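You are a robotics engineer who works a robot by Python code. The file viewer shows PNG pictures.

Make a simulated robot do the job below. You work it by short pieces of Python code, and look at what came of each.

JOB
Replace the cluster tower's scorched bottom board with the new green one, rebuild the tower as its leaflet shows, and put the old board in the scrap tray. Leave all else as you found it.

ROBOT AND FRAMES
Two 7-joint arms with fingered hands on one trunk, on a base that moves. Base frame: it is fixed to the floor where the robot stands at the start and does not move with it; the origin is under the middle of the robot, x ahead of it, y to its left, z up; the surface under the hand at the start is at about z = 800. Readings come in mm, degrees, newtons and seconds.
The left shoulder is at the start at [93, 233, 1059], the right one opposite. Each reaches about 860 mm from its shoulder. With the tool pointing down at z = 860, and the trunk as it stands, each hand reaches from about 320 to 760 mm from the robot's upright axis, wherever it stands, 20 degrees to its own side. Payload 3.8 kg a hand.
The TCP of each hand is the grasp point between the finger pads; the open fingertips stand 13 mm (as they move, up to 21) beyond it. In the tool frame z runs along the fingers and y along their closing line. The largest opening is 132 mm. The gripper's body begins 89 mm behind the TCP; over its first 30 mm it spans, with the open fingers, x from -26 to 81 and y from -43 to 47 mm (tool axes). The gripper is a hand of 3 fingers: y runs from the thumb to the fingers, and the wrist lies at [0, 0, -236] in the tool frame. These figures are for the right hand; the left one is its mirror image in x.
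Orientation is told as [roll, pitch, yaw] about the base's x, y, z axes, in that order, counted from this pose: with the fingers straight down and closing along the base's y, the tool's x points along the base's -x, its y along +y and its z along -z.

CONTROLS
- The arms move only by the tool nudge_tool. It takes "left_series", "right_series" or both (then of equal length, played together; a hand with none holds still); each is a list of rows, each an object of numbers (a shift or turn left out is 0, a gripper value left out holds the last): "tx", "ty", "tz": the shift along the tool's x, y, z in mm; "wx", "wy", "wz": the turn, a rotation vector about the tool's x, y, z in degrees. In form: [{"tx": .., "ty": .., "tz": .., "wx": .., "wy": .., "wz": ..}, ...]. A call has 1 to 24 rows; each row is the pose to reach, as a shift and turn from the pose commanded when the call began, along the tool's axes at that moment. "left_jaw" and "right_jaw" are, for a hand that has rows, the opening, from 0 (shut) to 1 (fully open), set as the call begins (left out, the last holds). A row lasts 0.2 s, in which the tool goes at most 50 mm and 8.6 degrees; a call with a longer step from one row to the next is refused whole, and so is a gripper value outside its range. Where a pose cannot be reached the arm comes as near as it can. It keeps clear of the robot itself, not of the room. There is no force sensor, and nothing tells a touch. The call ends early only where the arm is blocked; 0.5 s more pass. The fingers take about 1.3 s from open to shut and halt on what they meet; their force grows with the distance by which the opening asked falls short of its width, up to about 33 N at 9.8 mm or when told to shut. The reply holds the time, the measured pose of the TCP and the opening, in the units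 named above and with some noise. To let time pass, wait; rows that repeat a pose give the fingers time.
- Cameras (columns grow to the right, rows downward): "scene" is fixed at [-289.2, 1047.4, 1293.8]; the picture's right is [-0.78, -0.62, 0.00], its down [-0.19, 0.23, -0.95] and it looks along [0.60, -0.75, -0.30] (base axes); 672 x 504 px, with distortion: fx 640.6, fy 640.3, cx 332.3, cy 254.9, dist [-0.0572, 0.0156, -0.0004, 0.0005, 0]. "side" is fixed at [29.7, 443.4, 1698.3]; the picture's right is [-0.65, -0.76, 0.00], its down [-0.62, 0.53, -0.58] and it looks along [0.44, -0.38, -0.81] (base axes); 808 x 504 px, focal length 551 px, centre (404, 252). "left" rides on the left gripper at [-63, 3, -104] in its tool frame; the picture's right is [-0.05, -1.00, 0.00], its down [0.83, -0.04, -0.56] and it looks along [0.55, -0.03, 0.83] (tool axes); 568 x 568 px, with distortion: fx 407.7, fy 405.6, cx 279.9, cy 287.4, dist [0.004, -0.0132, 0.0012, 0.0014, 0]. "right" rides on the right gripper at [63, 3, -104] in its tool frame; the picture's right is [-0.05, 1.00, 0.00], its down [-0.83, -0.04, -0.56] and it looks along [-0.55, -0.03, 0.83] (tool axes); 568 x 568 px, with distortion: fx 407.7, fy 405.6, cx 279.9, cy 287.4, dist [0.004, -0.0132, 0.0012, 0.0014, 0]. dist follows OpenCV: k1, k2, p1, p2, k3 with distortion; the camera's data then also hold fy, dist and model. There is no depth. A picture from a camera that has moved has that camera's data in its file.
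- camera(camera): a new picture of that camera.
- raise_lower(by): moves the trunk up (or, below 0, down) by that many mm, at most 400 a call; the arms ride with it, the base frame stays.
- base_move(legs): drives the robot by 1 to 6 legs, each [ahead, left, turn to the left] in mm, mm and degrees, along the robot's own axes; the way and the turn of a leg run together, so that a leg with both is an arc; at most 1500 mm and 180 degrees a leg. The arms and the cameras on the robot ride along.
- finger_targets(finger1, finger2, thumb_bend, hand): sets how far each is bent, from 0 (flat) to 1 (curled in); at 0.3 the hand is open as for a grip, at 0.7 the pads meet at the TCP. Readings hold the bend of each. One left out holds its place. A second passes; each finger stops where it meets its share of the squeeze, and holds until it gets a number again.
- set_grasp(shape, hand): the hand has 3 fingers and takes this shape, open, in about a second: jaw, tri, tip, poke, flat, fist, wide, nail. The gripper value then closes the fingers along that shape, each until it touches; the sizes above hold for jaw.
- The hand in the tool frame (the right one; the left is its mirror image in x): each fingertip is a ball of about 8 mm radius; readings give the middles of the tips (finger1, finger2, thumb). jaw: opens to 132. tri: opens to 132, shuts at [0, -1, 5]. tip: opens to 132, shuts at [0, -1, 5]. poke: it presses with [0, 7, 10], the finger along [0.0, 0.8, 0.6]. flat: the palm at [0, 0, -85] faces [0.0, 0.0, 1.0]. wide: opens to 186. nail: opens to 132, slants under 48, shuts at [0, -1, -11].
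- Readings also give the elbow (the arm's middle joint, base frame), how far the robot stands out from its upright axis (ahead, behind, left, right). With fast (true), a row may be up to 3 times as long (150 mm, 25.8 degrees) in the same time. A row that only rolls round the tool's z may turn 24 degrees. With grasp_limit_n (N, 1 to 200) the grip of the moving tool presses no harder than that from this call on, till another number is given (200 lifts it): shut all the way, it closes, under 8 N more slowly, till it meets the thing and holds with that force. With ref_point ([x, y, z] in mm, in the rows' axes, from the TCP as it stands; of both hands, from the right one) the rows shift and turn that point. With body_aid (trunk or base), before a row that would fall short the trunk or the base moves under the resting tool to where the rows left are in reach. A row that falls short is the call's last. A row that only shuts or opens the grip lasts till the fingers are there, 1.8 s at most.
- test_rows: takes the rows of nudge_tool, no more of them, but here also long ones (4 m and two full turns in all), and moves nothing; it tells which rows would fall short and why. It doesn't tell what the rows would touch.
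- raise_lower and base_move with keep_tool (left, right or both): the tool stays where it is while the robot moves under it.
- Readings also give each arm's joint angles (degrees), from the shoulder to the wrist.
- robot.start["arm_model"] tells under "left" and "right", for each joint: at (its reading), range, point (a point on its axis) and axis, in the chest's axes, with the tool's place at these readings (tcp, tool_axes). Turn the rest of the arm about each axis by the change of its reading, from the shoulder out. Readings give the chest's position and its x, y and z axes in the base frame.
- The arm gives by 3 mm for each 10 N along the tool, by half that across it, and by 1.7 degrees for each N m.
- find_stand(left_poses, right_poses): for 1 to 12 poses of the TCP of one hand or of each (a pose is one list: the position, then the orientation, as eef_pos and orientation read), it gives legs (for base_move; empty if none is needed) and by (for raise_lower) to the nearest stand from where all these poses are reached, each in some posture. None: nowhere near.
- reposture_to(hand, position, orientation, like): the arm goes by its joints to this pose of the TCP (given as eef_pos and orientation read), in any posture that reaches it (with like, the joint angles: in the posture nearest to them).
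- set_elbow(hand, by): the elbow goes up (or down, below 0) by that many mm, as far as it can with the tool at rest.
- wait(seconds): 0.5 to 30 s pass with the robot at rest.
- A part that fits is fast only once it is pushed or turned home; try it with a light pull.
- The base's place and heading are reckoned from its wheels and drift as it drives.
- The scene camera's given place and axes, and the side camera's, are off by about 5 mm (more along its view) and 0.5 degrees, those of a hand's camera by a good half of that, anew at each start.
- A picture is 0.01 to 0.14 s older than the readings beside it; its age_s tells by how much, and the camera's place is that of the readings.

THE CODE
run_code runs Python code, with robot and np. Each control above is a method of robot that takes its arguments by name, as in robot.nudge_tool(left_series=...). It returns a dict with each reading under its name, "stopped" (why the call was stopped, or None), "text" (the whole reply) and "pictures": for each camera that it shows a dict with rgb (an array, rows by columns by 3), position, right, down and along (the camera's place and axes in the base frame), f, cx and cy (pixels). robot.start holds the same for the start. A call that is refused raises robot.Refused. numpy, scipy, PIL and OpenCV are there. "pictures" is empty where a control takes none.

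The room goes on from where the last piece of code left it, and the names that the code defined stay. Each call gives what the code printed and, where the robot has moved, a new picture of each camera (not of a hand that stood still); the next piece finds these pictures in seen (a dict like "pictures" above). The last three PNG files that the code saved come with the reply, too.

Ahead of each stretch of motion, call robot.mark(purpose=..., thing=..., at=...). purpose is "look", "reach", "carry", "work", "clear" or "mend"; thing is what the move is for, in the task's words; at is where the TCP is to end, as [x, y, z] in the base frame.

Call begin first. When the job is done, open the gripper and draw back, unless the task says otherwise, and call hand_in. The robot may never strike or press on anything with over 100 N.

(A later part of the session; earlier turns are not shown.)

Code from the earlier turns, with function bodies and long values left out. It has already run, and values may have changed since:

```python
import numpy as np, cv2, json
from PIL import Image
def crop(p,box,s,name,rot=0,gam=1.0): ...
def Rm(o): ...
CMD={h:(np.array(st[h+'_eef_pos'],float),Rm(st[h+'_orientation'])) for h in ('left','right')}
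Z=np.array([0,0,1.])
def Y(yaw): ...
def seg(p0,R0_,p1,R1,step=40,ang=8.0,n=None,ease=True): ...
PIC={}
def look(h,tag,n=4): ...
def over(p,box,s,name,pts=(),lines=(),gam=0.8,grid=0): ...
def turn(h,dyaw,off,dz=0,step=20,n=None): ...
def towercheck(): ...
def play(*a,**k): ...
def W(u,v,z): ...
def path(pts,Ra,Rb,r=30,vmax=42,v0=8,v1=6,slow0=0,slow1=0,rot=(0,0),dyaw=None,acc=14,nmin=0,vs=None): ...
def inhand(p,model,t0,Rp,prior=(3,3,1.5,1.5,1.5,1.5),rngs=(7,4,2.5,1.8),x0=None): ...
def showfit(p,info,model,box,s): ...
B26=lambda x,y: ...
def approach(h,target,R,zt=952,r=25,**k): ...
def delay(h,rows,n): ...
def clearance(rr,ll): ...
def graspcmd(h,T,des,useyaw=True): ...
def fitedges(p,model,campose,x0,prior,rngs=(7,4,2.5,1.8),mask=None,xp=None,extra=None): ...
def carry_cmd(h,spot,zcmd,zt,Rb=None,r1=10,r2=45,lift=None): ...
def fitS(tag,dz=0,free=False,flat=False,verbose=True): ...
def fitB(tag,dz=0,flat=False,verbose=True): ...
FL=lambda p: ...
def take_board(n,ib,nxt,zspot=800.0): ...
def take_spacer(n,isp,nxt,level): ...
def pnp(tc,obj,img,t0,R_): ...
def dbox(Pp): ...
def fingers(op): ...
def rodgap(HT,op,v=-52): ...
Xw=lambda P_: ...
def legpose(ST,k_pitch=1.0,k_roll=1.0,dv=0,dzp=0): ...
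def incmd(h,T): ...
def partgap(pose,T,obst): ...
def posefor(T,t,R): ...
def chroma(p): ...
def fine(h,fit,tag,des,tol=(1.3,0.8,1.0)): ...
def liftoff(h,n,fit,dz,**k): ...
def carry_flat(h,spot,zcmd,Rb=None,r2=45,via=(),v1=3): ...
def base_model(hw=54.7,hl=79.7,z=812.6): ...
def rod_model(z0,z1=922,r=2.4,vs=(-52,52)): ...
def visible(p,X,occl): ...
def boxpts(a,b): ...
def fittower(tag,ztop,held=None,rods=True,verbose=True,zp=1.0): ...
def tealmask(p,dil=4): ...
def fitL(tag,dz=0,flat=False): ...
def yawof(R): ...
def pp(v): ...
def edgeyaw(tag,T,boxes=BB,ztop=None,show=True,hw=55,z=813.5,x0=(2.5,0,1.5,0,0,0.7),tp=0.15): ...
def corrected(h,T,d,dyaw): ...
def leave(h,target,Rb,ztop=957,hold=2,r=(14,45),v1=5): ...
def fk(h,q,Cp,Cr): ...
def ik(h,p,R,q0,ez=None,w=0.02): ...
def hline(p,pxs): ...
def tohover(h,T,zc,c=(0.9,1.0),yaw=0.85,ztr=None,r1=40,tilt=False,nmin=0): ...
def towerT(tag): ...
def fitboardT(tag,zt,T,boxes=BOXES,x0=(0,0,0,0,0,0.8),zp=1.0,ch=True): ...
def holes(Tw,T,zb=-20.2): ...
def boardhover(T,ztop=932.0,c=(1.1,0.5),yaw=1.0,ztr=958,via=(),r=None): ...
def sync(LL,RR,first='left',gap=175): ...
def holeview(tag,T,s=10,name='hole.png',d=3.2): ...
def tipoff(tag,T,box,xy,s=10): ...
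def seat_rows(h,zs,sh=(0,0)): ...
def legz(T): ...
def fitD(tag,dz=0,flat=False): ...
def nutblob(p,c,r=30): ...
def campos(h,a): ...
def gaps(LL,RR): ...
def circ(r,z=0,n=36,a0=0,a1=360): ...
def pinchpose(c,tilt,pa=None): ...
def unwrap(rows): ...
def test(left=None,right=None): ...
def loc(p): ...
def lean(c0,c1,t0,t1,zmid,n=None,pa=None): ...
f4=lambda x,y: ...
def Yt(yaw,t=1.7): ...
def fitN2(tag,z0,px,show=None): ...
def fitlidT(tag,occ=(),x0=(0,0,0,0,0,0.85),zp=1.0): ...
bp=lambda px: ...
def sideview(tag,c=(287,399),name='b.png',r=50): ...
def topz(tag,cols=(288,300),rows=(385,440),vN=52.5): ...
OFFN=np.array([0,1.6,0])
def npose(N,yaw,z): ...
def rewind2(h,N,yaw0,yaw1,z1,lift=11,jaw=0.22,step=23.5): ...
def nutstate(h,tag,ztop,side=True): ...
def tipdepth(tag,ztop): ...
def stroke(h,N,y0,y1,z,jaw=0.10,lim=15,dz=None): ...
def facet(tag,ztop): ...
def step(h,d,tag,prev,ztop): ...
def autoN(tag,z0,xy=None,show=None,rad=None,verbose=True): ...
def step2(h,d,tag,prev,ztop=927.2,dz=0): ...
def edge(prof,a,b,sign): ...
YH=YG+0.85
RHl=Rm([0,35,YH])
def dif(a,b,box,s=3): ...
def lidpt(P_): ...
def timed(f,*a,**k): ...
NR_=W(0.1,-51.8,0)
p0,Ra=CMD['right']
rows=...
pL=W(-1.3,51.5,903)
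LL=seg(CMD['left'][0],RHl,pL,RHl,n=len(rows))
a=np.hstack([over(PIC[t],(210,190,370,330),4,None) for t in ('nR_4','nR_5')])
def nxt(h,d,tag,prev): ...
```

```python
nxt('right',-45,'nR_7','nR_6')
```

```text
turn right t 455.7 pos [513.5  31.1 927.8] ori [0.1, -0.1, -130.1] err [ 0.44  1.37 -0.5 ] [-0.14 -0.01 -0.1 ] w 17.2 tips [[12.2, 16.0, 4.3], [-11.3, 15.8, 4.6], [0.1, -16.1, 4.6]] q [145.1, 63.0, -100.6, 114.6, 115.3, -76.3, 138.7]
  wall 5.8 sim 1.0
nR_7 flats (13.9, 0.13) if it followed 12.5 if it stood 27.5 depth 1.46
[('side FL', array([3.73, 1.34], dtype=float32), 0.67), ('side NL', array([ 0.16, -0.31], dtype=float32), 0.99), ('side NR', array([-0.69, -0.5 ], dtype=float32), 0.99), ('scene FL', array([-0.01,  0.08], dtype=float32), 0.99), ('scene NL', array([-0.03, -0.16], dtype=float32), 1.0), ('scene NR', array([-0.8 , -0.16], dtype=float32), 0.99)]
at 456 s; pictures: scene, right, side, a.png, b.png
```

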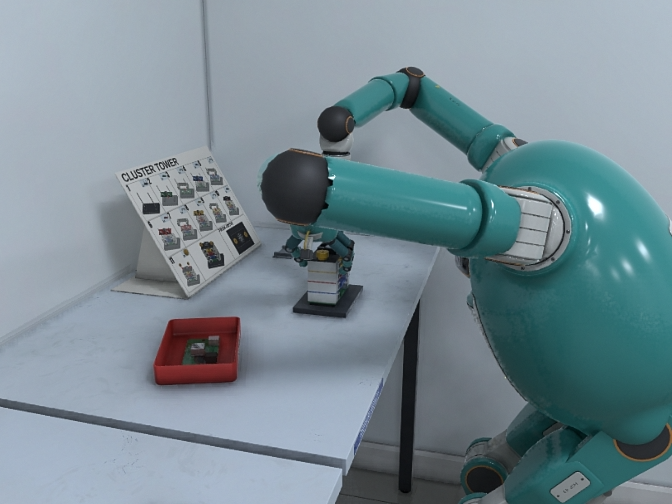

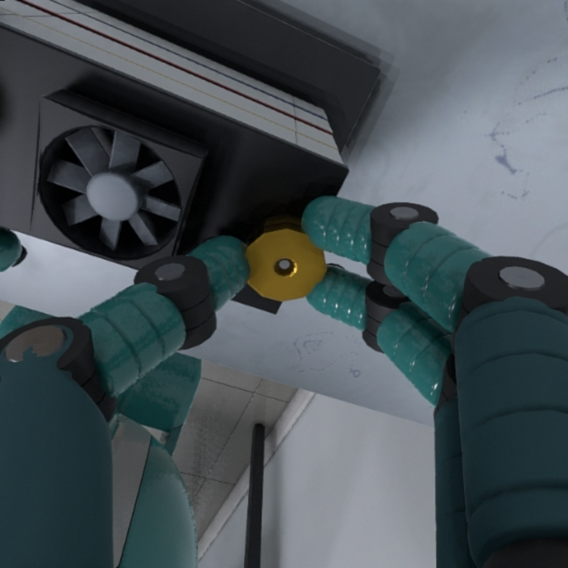

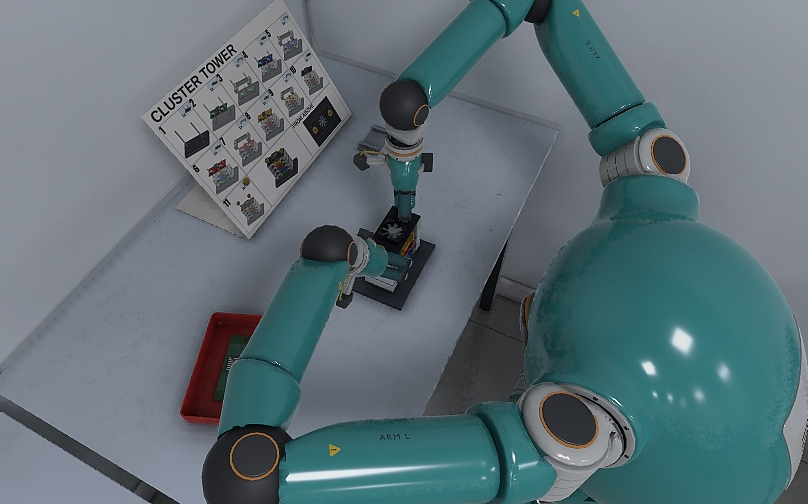

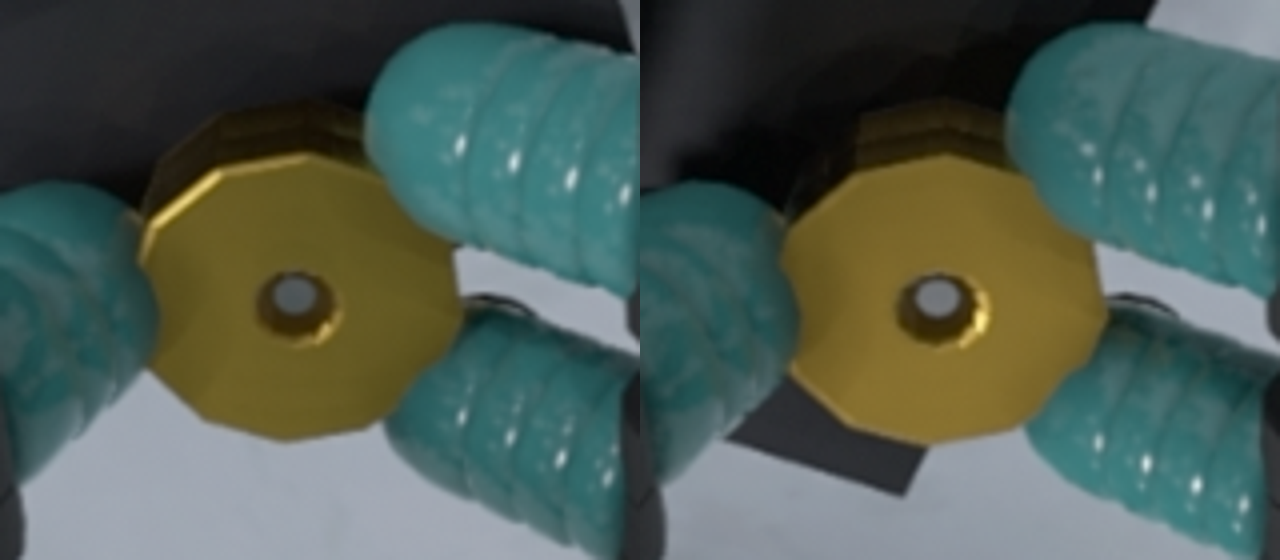

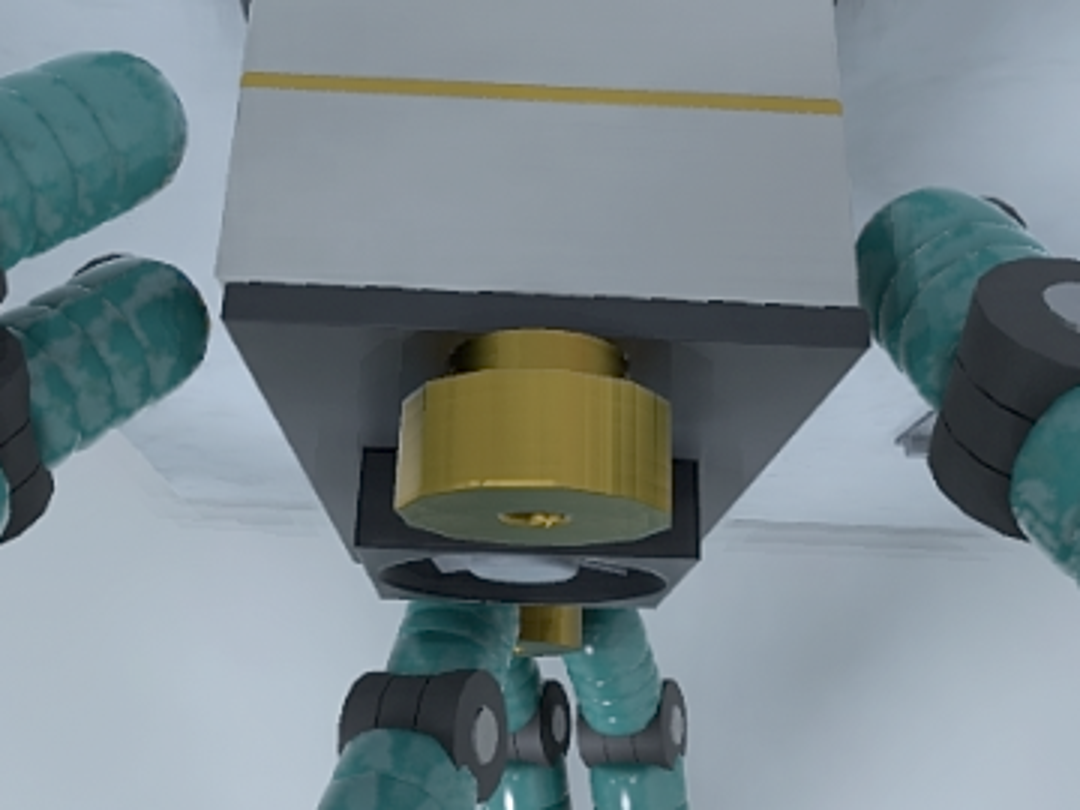

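```python
timed(rewind2,'right',NR_,-130,50,928.4)
look('right','nR_8o',4); look('left','nR_8os',6); print('open',facet('nR_8o',927.2),tipdepth('nR_8o',927.2))
timed(play,right=[npose(NR_,50,928.4)],rj=0.11,grasp_limit_n=12,tag='grip')
look('right','nR_8',4); print(facet('nR_8',927.2))
nxt('right',-45,'nR_9','nR_8')
```

```text
wall 11.5 sim 3.4
open (13.9, 0.17) 1.67
grip right t 460.4 pos [517.6  29.3 927.4] ori [-0.1, 0.0, 49.8] err [ 2.09  1.62 -1.  ] [-0.06 -0.08 -0.2 ] w 17.2 tips [[12.4, 14.1, 4.0], [-11.9, 15.0, 3.6], [-0.4, -14.5, 2.6]] q [128.2, 63.5, -79.4, 114.7, 107.8, -88.6, -36.7]
  wall 8.1 sim 1.3
(14.4, 0.16)
turn right t 461.5 pos [514.2  27.1 927.5] ori [-0.1, 0.1, 4.9] err [-0.22 -0.01 -0.9 ] [-0.11  0.09 -0.1 ] w 16.0 tips [[12.0, 14.5, 5.4], [-11.3, 14.9, 4.5], [-0.3, -16.0, 2.8]] q [132.8, 63.9, -84.8, 114.8, 109.8, -85.6, 7.1]
  wall 3.6 sim 1.1
nR_9 flats (5.9, 0.13) if it followed 29.4 if it stood 14.4 depth 1.14
[('side FL', array([3.71, 1.32], dtype=float32), 0.68), ('side NL', array([ 0.14, -0.3 ], dtype=float32), 0.99), ('side NR', array([-0.67, -0.48], dtype=float32), 0.99), ('scene FL', array([-0.  ,  0.07], dtype=float32), 0.99), ('scene NL', array([-0.01, -0.14], dtype=float32), 1.0), ('scene NR', array([-0.81, -0.18], dtype=float32), 0.99)]
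at 461 s; pictures: scene, right, side, a.png, b.png
```

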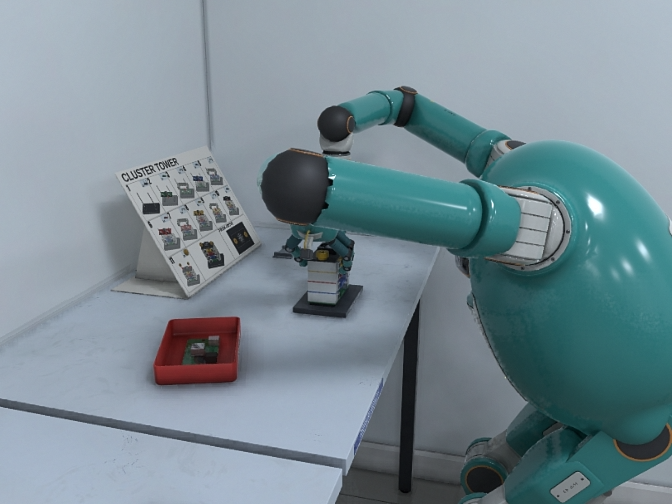

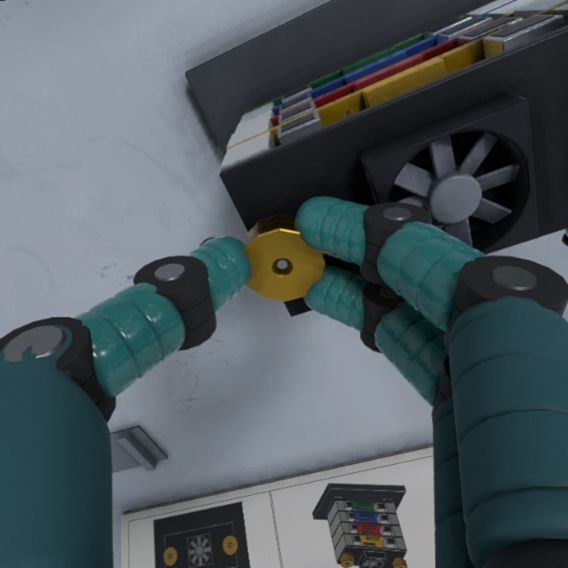

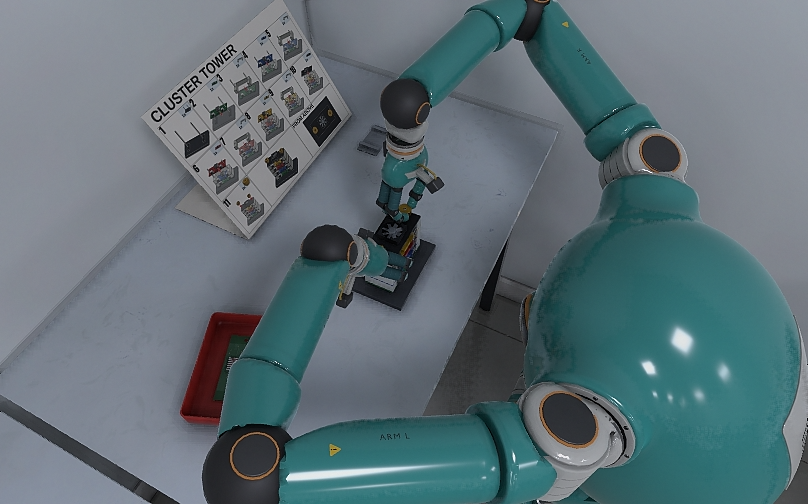

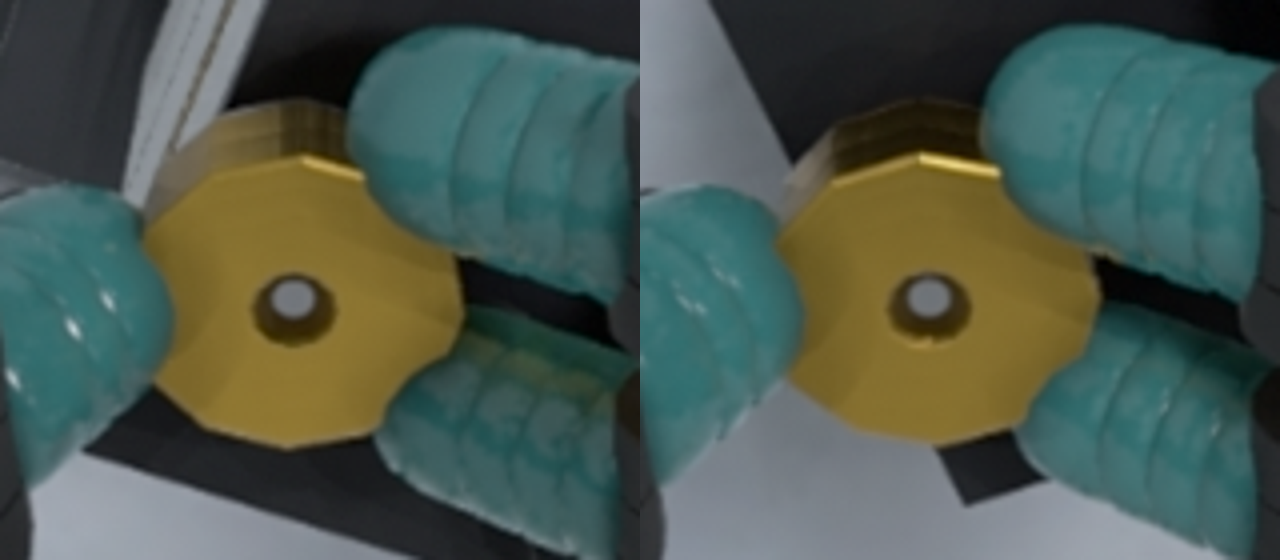

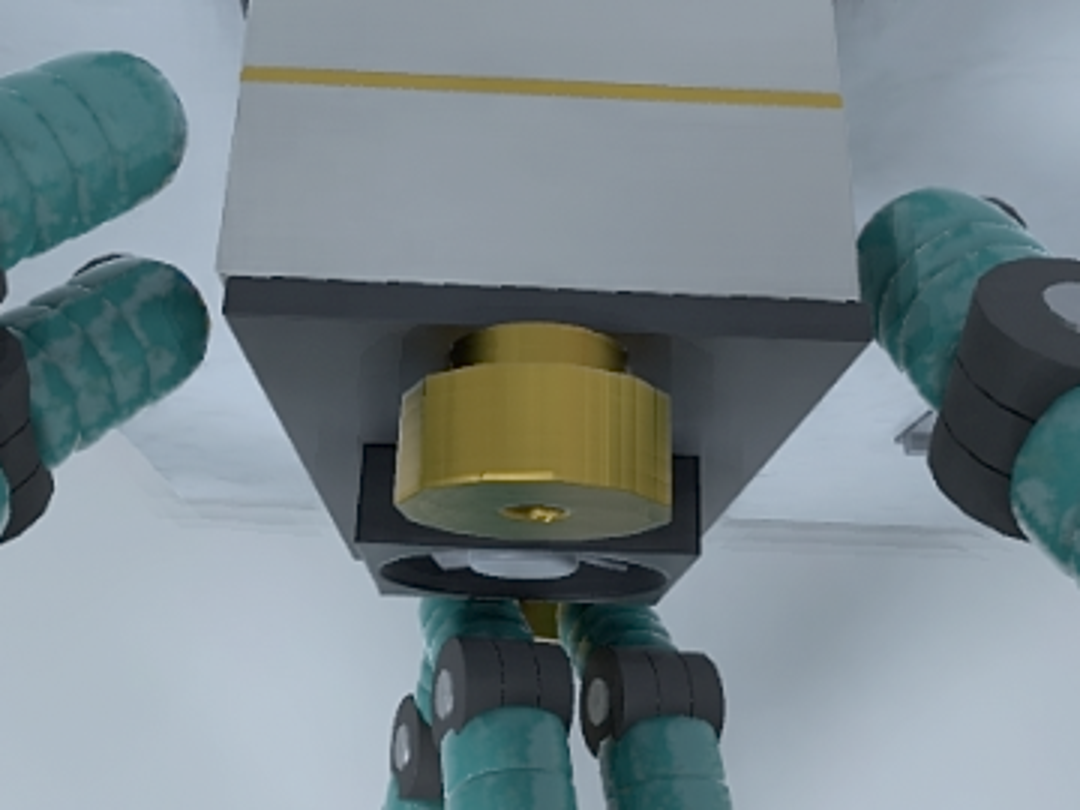

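```python
nxt('right',-15,'nR_10','nR_9')
```

```text
turn right t 462.2 pos [513.8  27.  928.8] ori [-0.4, 0.1, -9.9] err [-0.21 -0.13  0.4 ] [-0.38  0.17  0.1 ] w 17.1 tips [[12.6, 13.8, 4.3], [-11.8, 15.6, 5.2], [0.5, -17.2, 4.1]] q [133.4, 63.8, -85.6, 114.8, 110.2, -85.2, 21.8]
  wall 1.9 sim 0.7
nR_10 flats (25.7, 0.14) if it followed 20.9 if it stood 5.9 depth 1.04
[('side FL', array([3.87, 1.34], dtype=float32), 0.67), ('side NL', array([ 0.14, -0.29], dtype=float32), 0.99), ('side NR', array([-0.7, -0.5], dtype=float32), 0.99), ('scene FL', array([-0.  ,  0.08], dtype=float32), 0.99), ('scene NL', array([-0.02, -0.16], dtype=float32), 1.0), ('scene NR', array([-0.81, -0.15], dtype=float32), 0.99)]
at 462 s; pictures: scene, right, side, a.png, b.png
```

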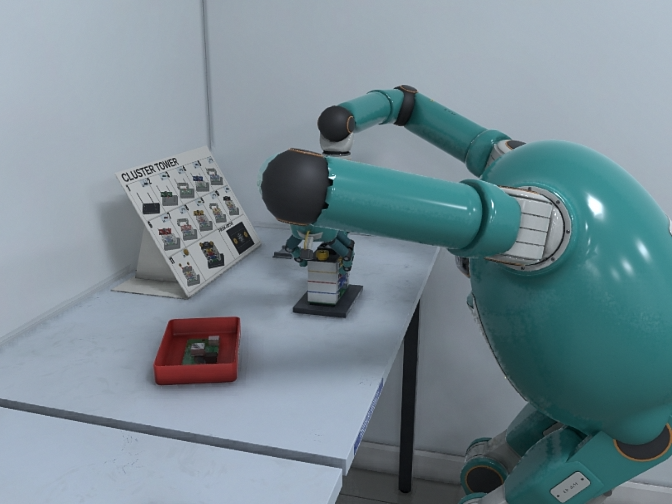

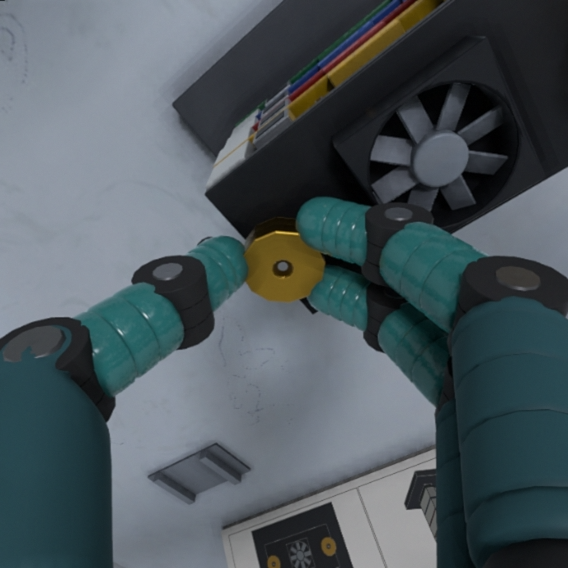

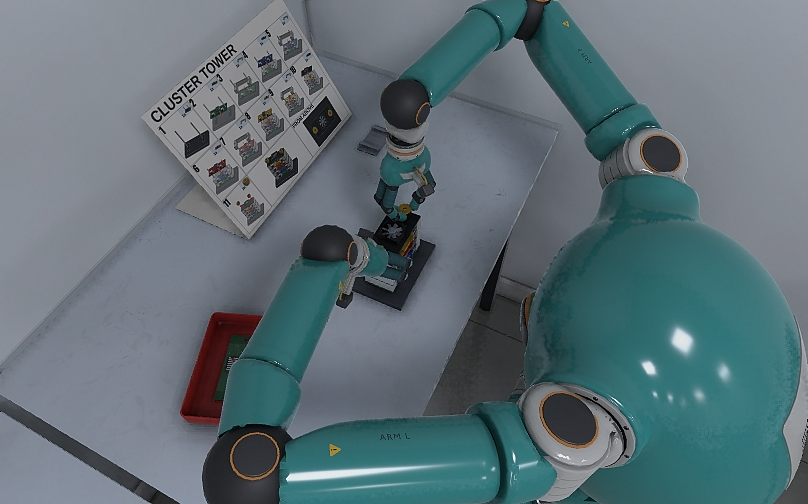

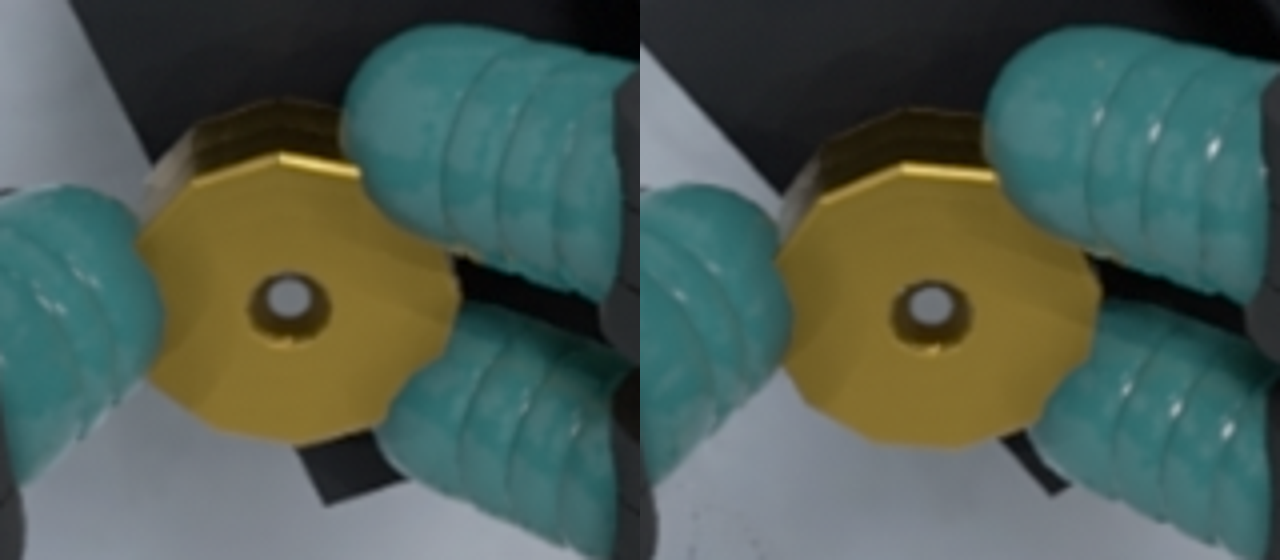

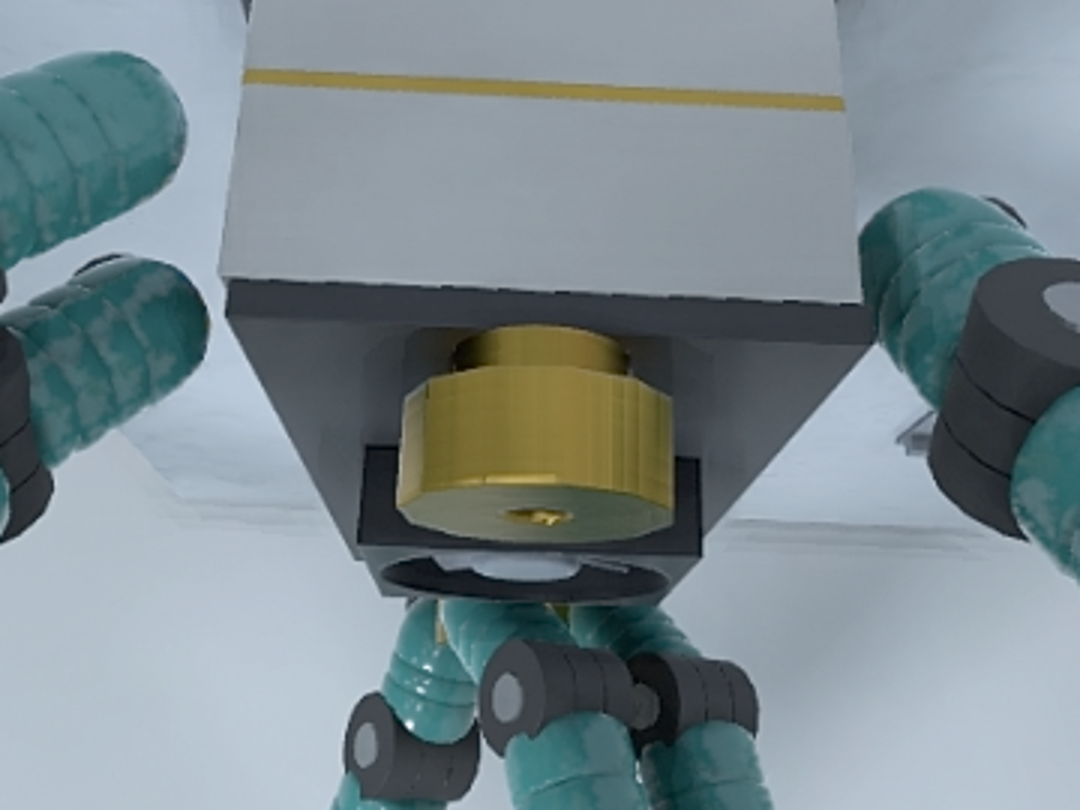

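```python
nxt('right',-20,'nR_11','nR_10')
```

```text
turn right t 463.1 pos [512.3  28.4 927.2] ori [-0.2, 0.1, -30.0] err [-1.18  1.08 -1.2 ] [-0.12  0.19  0.  ] w 16.8 tips [[11.9, 12.6, 4.1], [-12.1, 17.1, 5.7], [-0.8, -15.7, 4.3]] q [135.2, 63.8, -88.1, 115.0, 111.0, -83.4, 41.7]
  wall 2.7 sim 0.9
nR_11 flats (15.7, 0.16) if it followed 5.7 if it stood 25.7 depth 0.87
[('side FL', array([3.91, 1.44], dtype=float32), 0.67), ('side NL', array([ 0.13, -0.3 ], dtype=float32), 0.99), ('side NR', array([-0.68, -0.5 ], dtype=float32), 0.99), ('scene FL', array([-0.  ,  0.06], dtype=float32), 0.99), ('scene NL', array([-0.04, -0.13], dtype=float32), 1.0), ('scene NR', array([-0.8 , -0.17], dtype=float32), 0.99)]
at 463 s; pictures: scene, right, side, a.png, b.png
```

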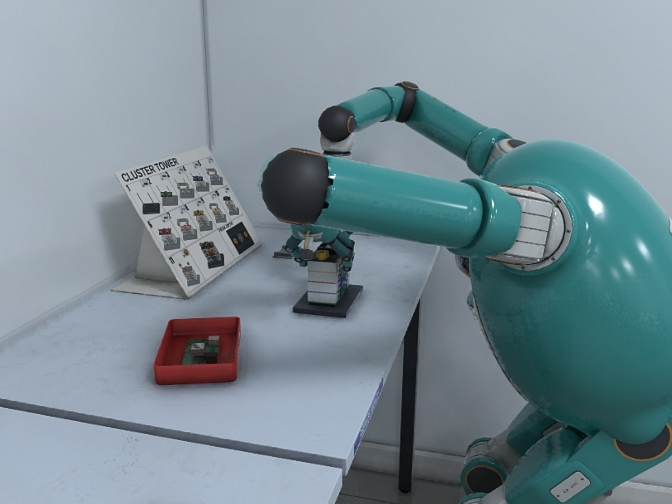

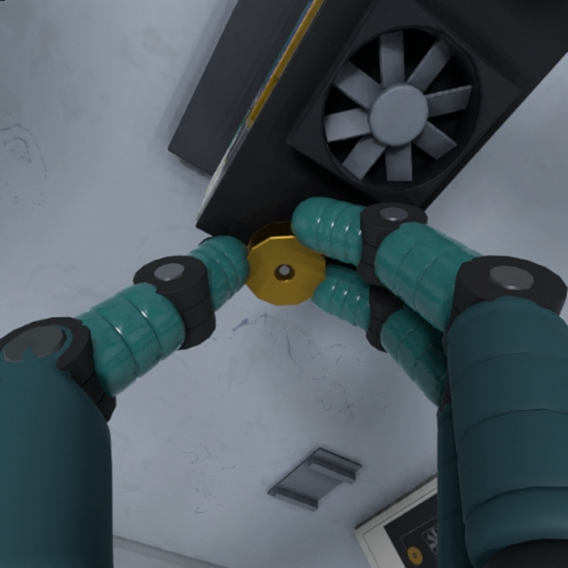

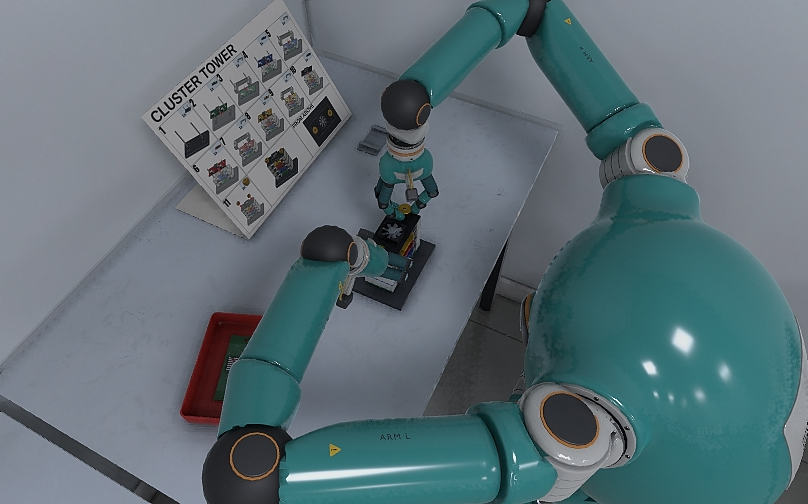

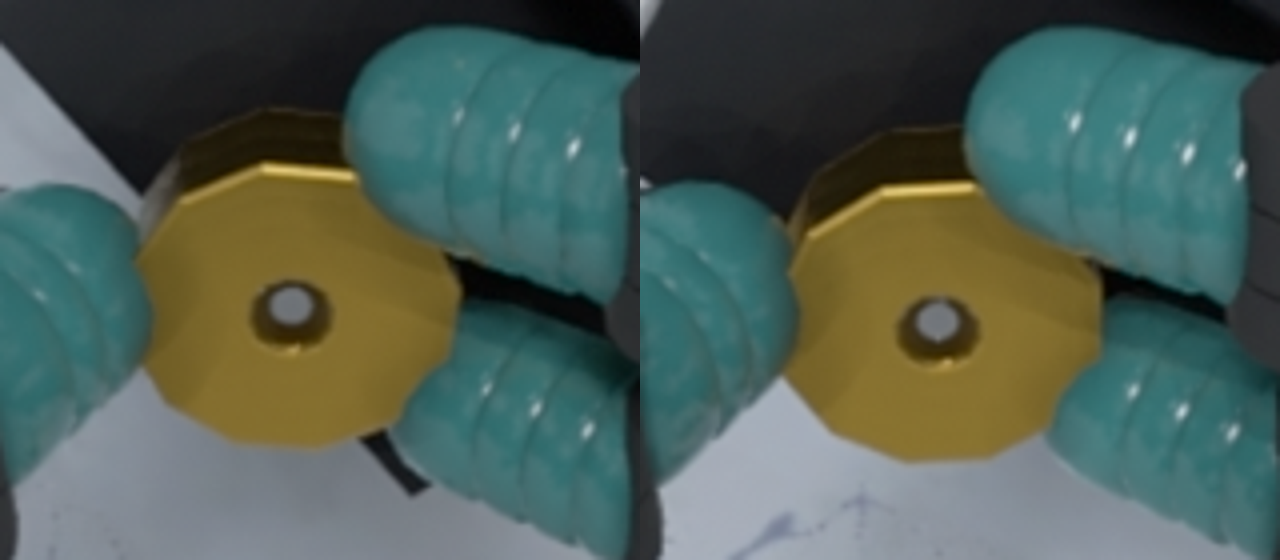

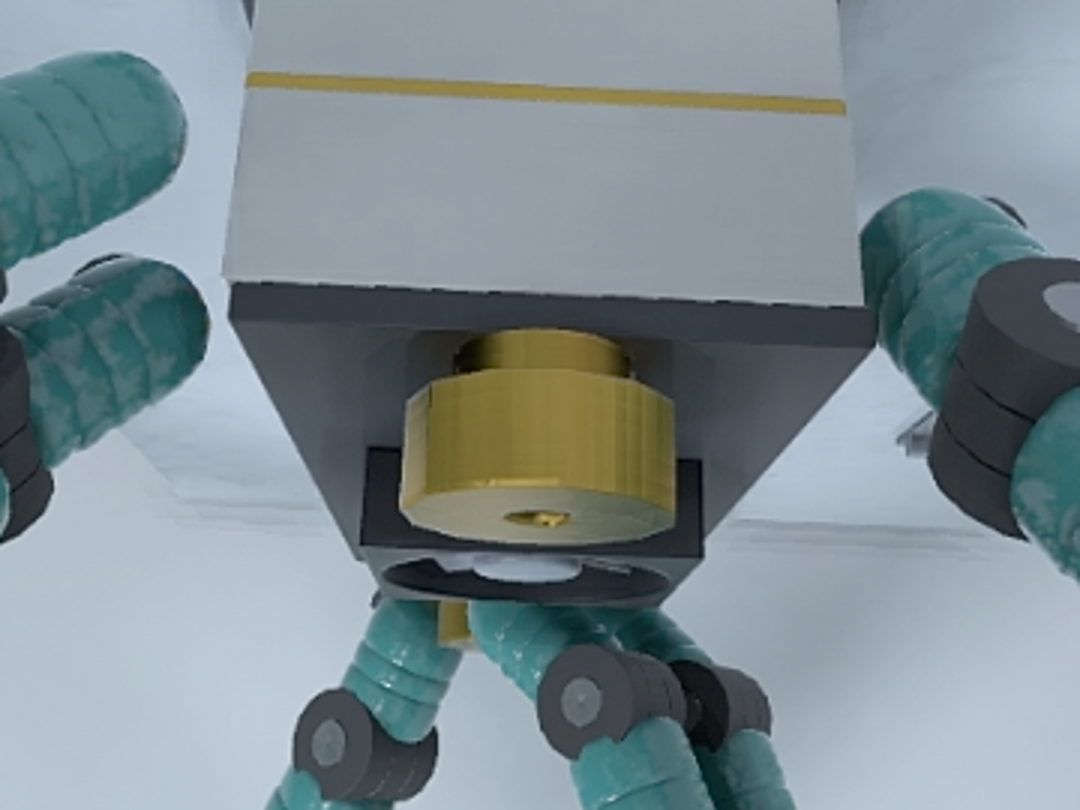

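```python
p0,Ra=CMD['right']
timed(play,right=[(p0+Z*1.2,Ra),(p0+Z*2.4,Ra)],tag='pull')
look('right','nR_12',4); look('left','nR_12s',6); print(facet('nR_12',927.2),tipdepth('nR_12',927.2))
a=np.hstack([over(PIC[t],(210,190,370,330),4,None) for t in ('nR_11','nR_12')]); Image.fromarray(a).save('a.png')
a=np.hstack([over(PIC[t],(220,350,320,420),7,None,gam=0.7) for t in ('nR_11s','nR_12s')]); Image.fromarray(a).save('b.png')
```

```text
pull right t 463.9 pos [512.5  28.4 927.7] ori [-0.4, 0.2, -30.0] err [-0.98  1.08 -3.1 ] [-0.25  0.37  0.  ] w 17.3 tips [[11.9, 12.6, 4.1], [-12.1, 17.1, 5.7], [0.3, -17.2, 3.9]] q [135.2, 63.8, -88.1, 114.9, 111.1, -83.5, 41.6]
  wall 5.4 sim 0.8
(15.3, 0.15) 0.8
at 464 s; pictures: scene, side, a.png, b.png
```

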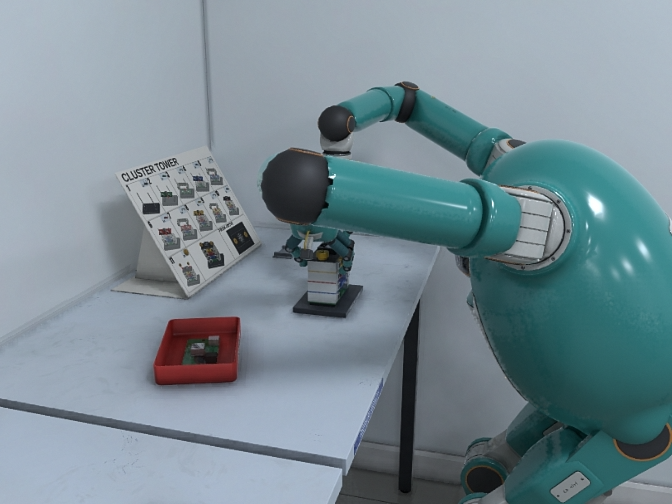

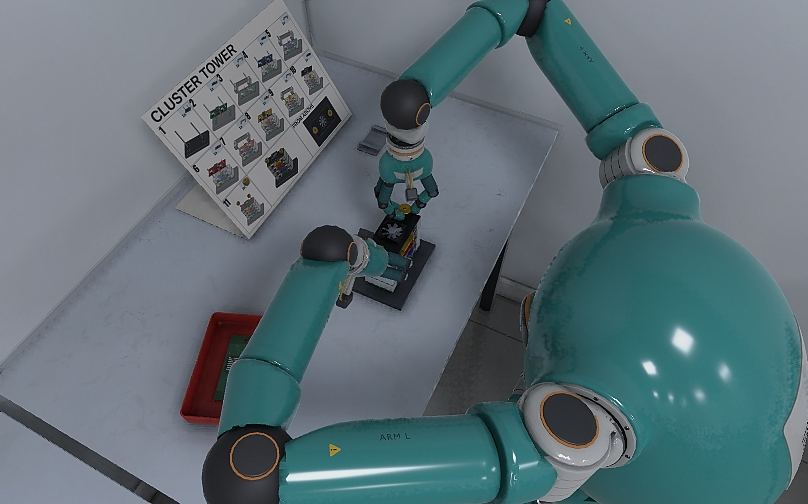

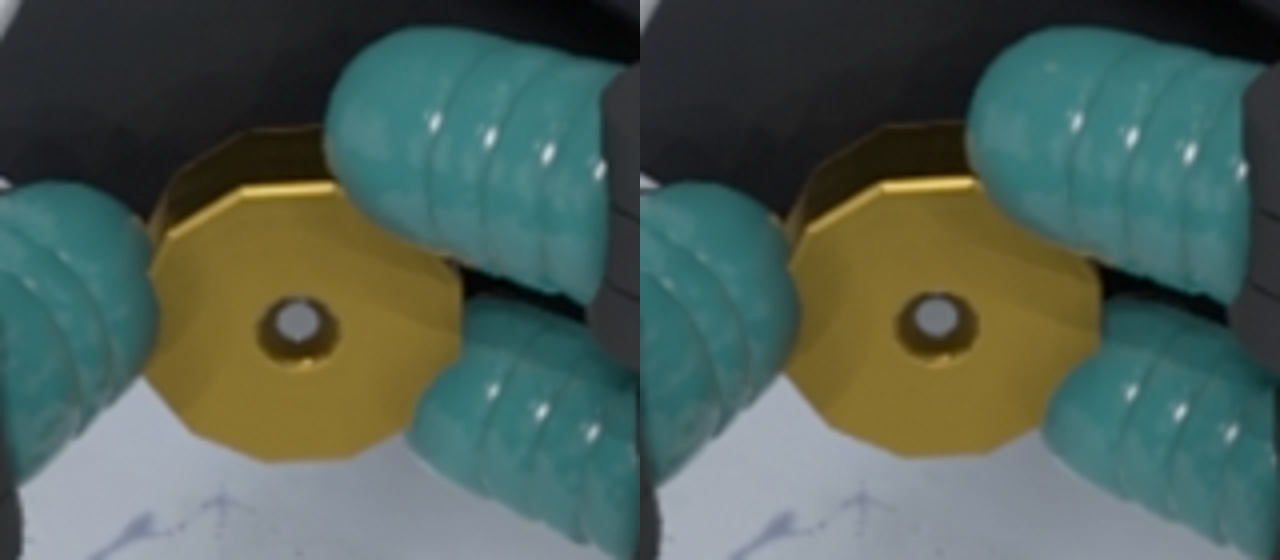

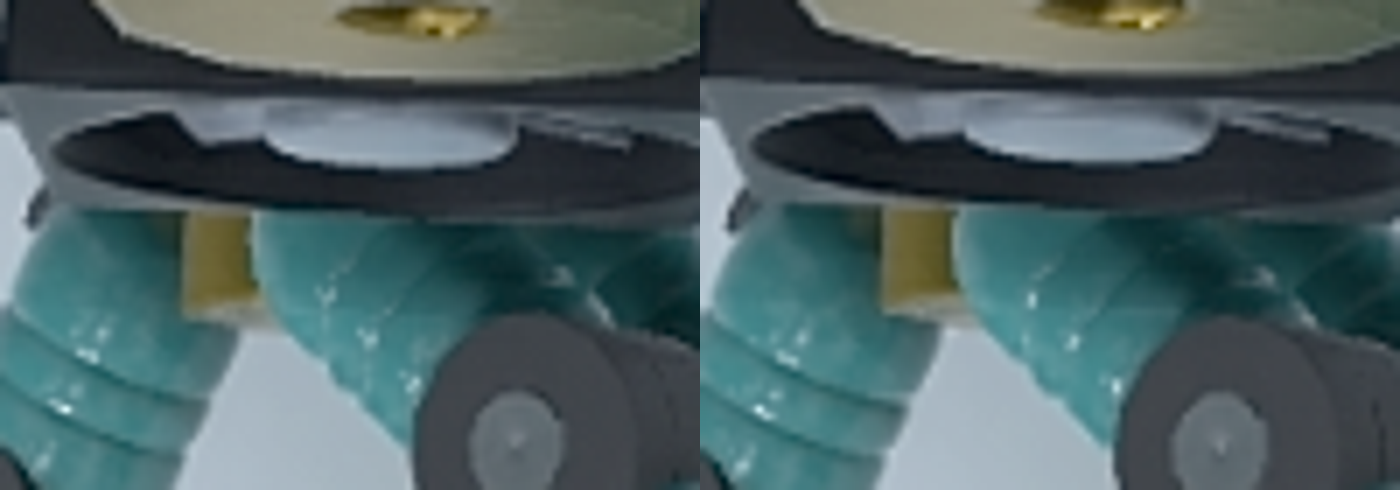

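```python
p0,Ra=CMD['right']
robot.mark(purpose='clear',thing='right thumb nut',at=[float(x) for x in np.r_[p0[:2],944]])
timed(play,right=[(np.r_[p0[:2],929],Ra),(np.r_[p0[:2],930],Ra),(np.r_[p0[:2],936],Ra),(np.r_[p0[:2],944],Ra)],rj=0.22,tag='open')
fn=nutstate('right','nR_13',926.8); print(facet('nR_13',926.8),tipdepth('nR_13',926.8))
for t in ('r1','r2','r3'):
    try: print(t,PIC[t]['tcp'][0],round(yawof(PIC[t]['tcp'][1])),tipdepth(t,927.2))
    except Exception as e: print(t,'x')
a=np.hstack([over(PIC[t],(210,170,370,320),4,None) for t in ('r3','nR_13')]); Image.fromarray(a).save('a.png')
crop(PIC['nR_13s'],(200,260,350,420),6,'b.png',gam=0.7)
```

```text
open right t 465.1 pos [515.3  28.  943.2] ori [-0.2, 0.0, -30.1] err [ 1.82  0.68 -0.8 ] [-0.17  0.1  -0.1 ] w 28.0 tips [[11.9, 23.7, 5.2], [-12.6, 21.9, 4.7], [0.0, -23.4, 4.3]] q [136.4, 64.2, -86.9, 113.9, 112.5, -85.4, 41.0]
  wall 3.4 sim 1.2
nR_13 nut in tool [ 0.32  1.09 16.88] r 12.29 70 | axis (cmd frame) [ -0.5  -51.85] tcp z 943.7 cmd 944.0 t 465.1
(16.0, 0.16) 1.14
r1 [ 513.2   21.  1029.1] -40 0.54
r2 [515.4  26.8 959.8] -120 1.11
r3 [512.6  29.5 928.6] -120 1.49
at 465 s; pictures: scene, right, side, a.png, b.png
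```

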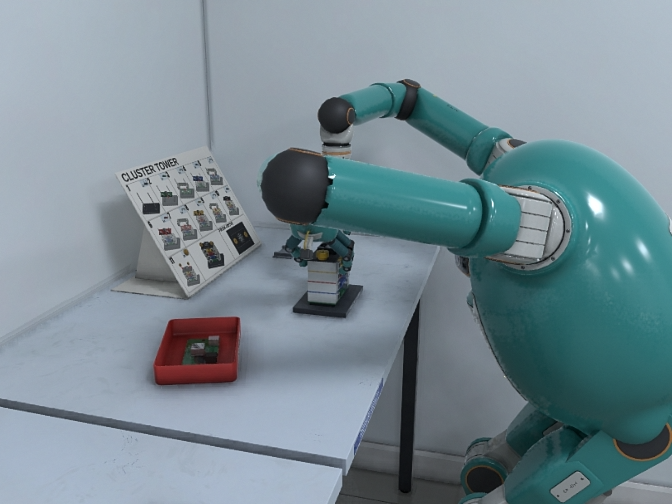

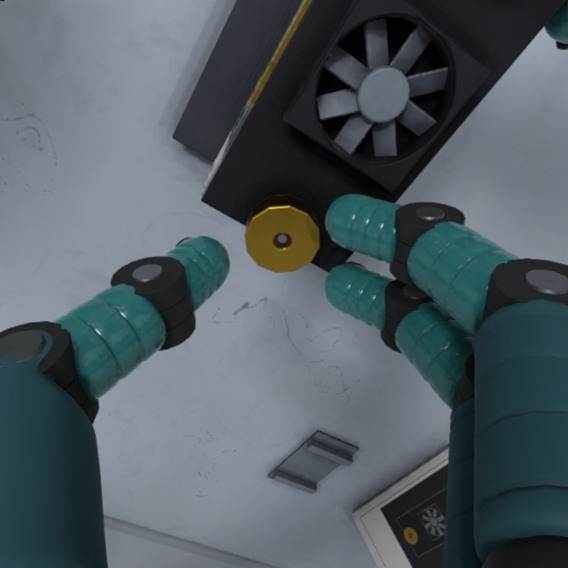

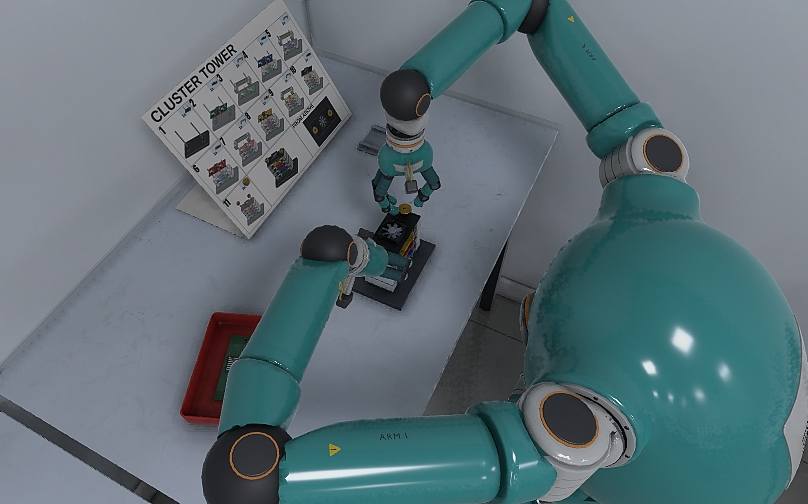

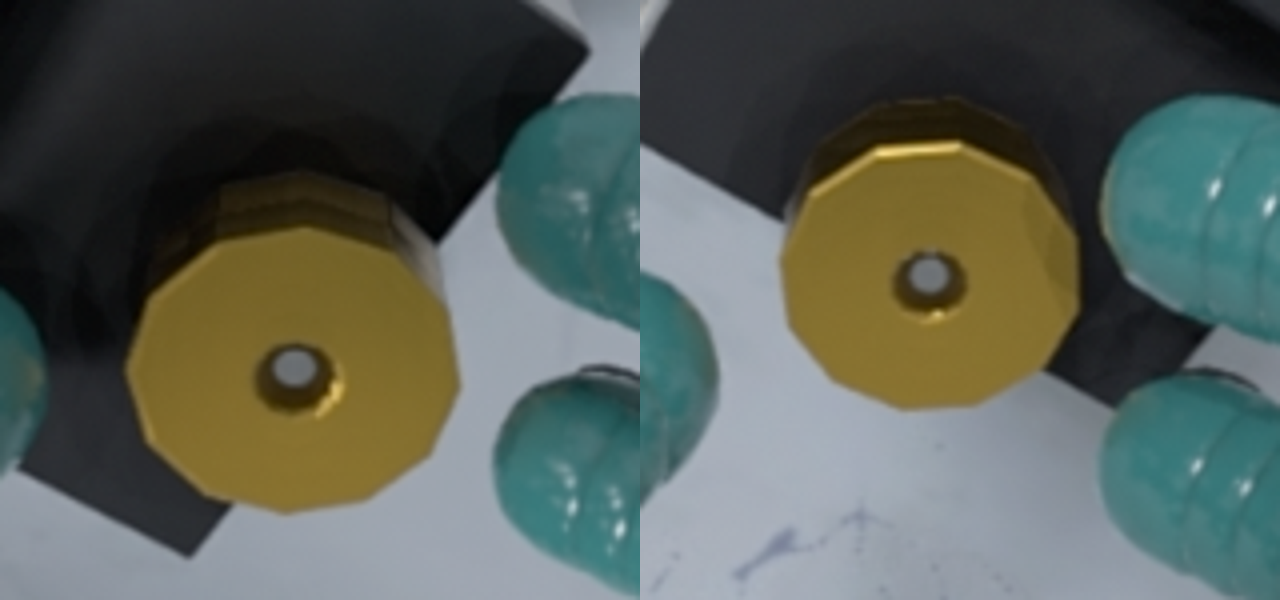

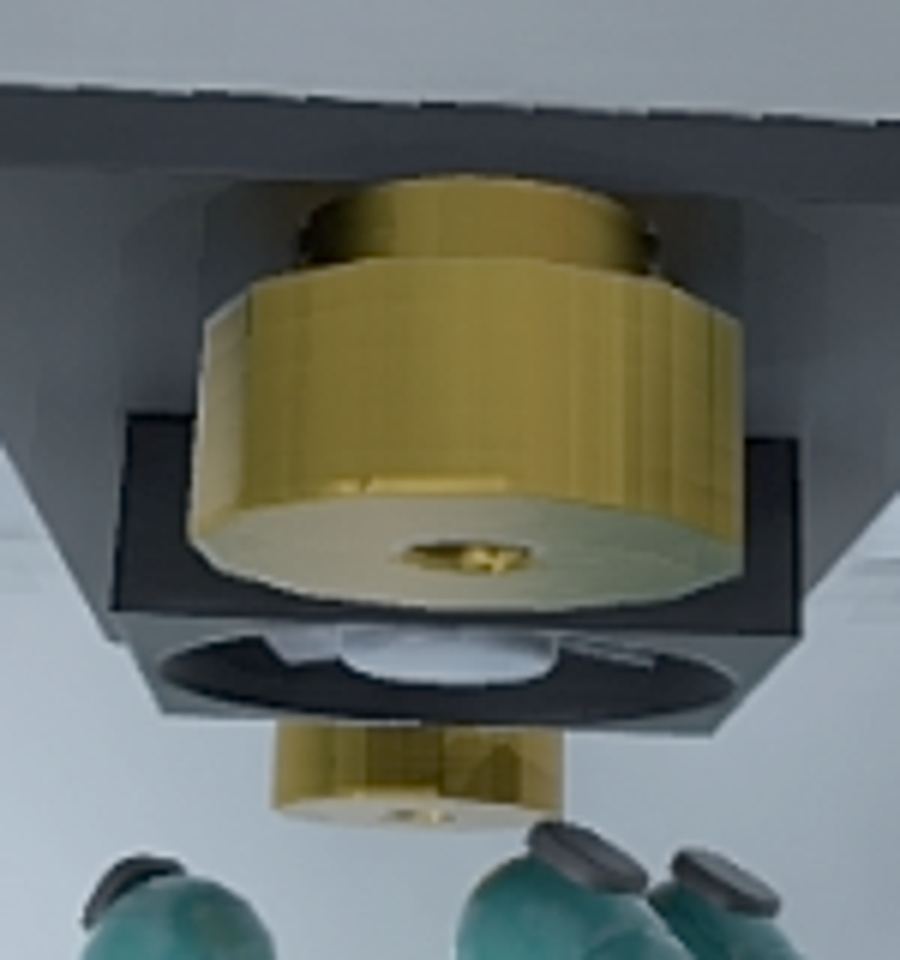

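```python
NL_=W(0.8,53.1,0)
LL=[(W(0,52.5,905),RHl),(W(0.6,55,911),Rm([0,34,YH])),(W(0.6,58,920),Rm([0,30,YH])),(W(0.6,60,930),Rm([0,23,YH])),(W(0.8,58,938),Rm([0,15.5,116])),(W(1.5,55.5,942),Rm([0,8,118.5])),npose(NL_,121,942)]
p0,Ra=CMD['right']
rest=W(-5,-200,1000)
RR=path([p0,p0+Z*30,rest],Ra,Y(-10),r=25,v0=14,v1=10,rot=(10,0))
print(len(LL),len(RR)); print(gaps(LL,RR)); print(test(left=LL,right=RR))
```

```text
7 6
[ 62.  92. 129. 159. 167. 162. 143.]
every row is in reach
left fingertips at the last pose, as now bent (base frame): [[432.0, 114.0, 937.0], [444.0, 94.0, 937.0], [509.0, 147.0, 938.0]]
right fingertips at the last pose, as now bent (base frame): [[562.0, -83.0, 995.0], [585.0, -88.0, 995.0], [566.0, -131.0, 996.0]]
at 465 s; pictures: scene, side
```

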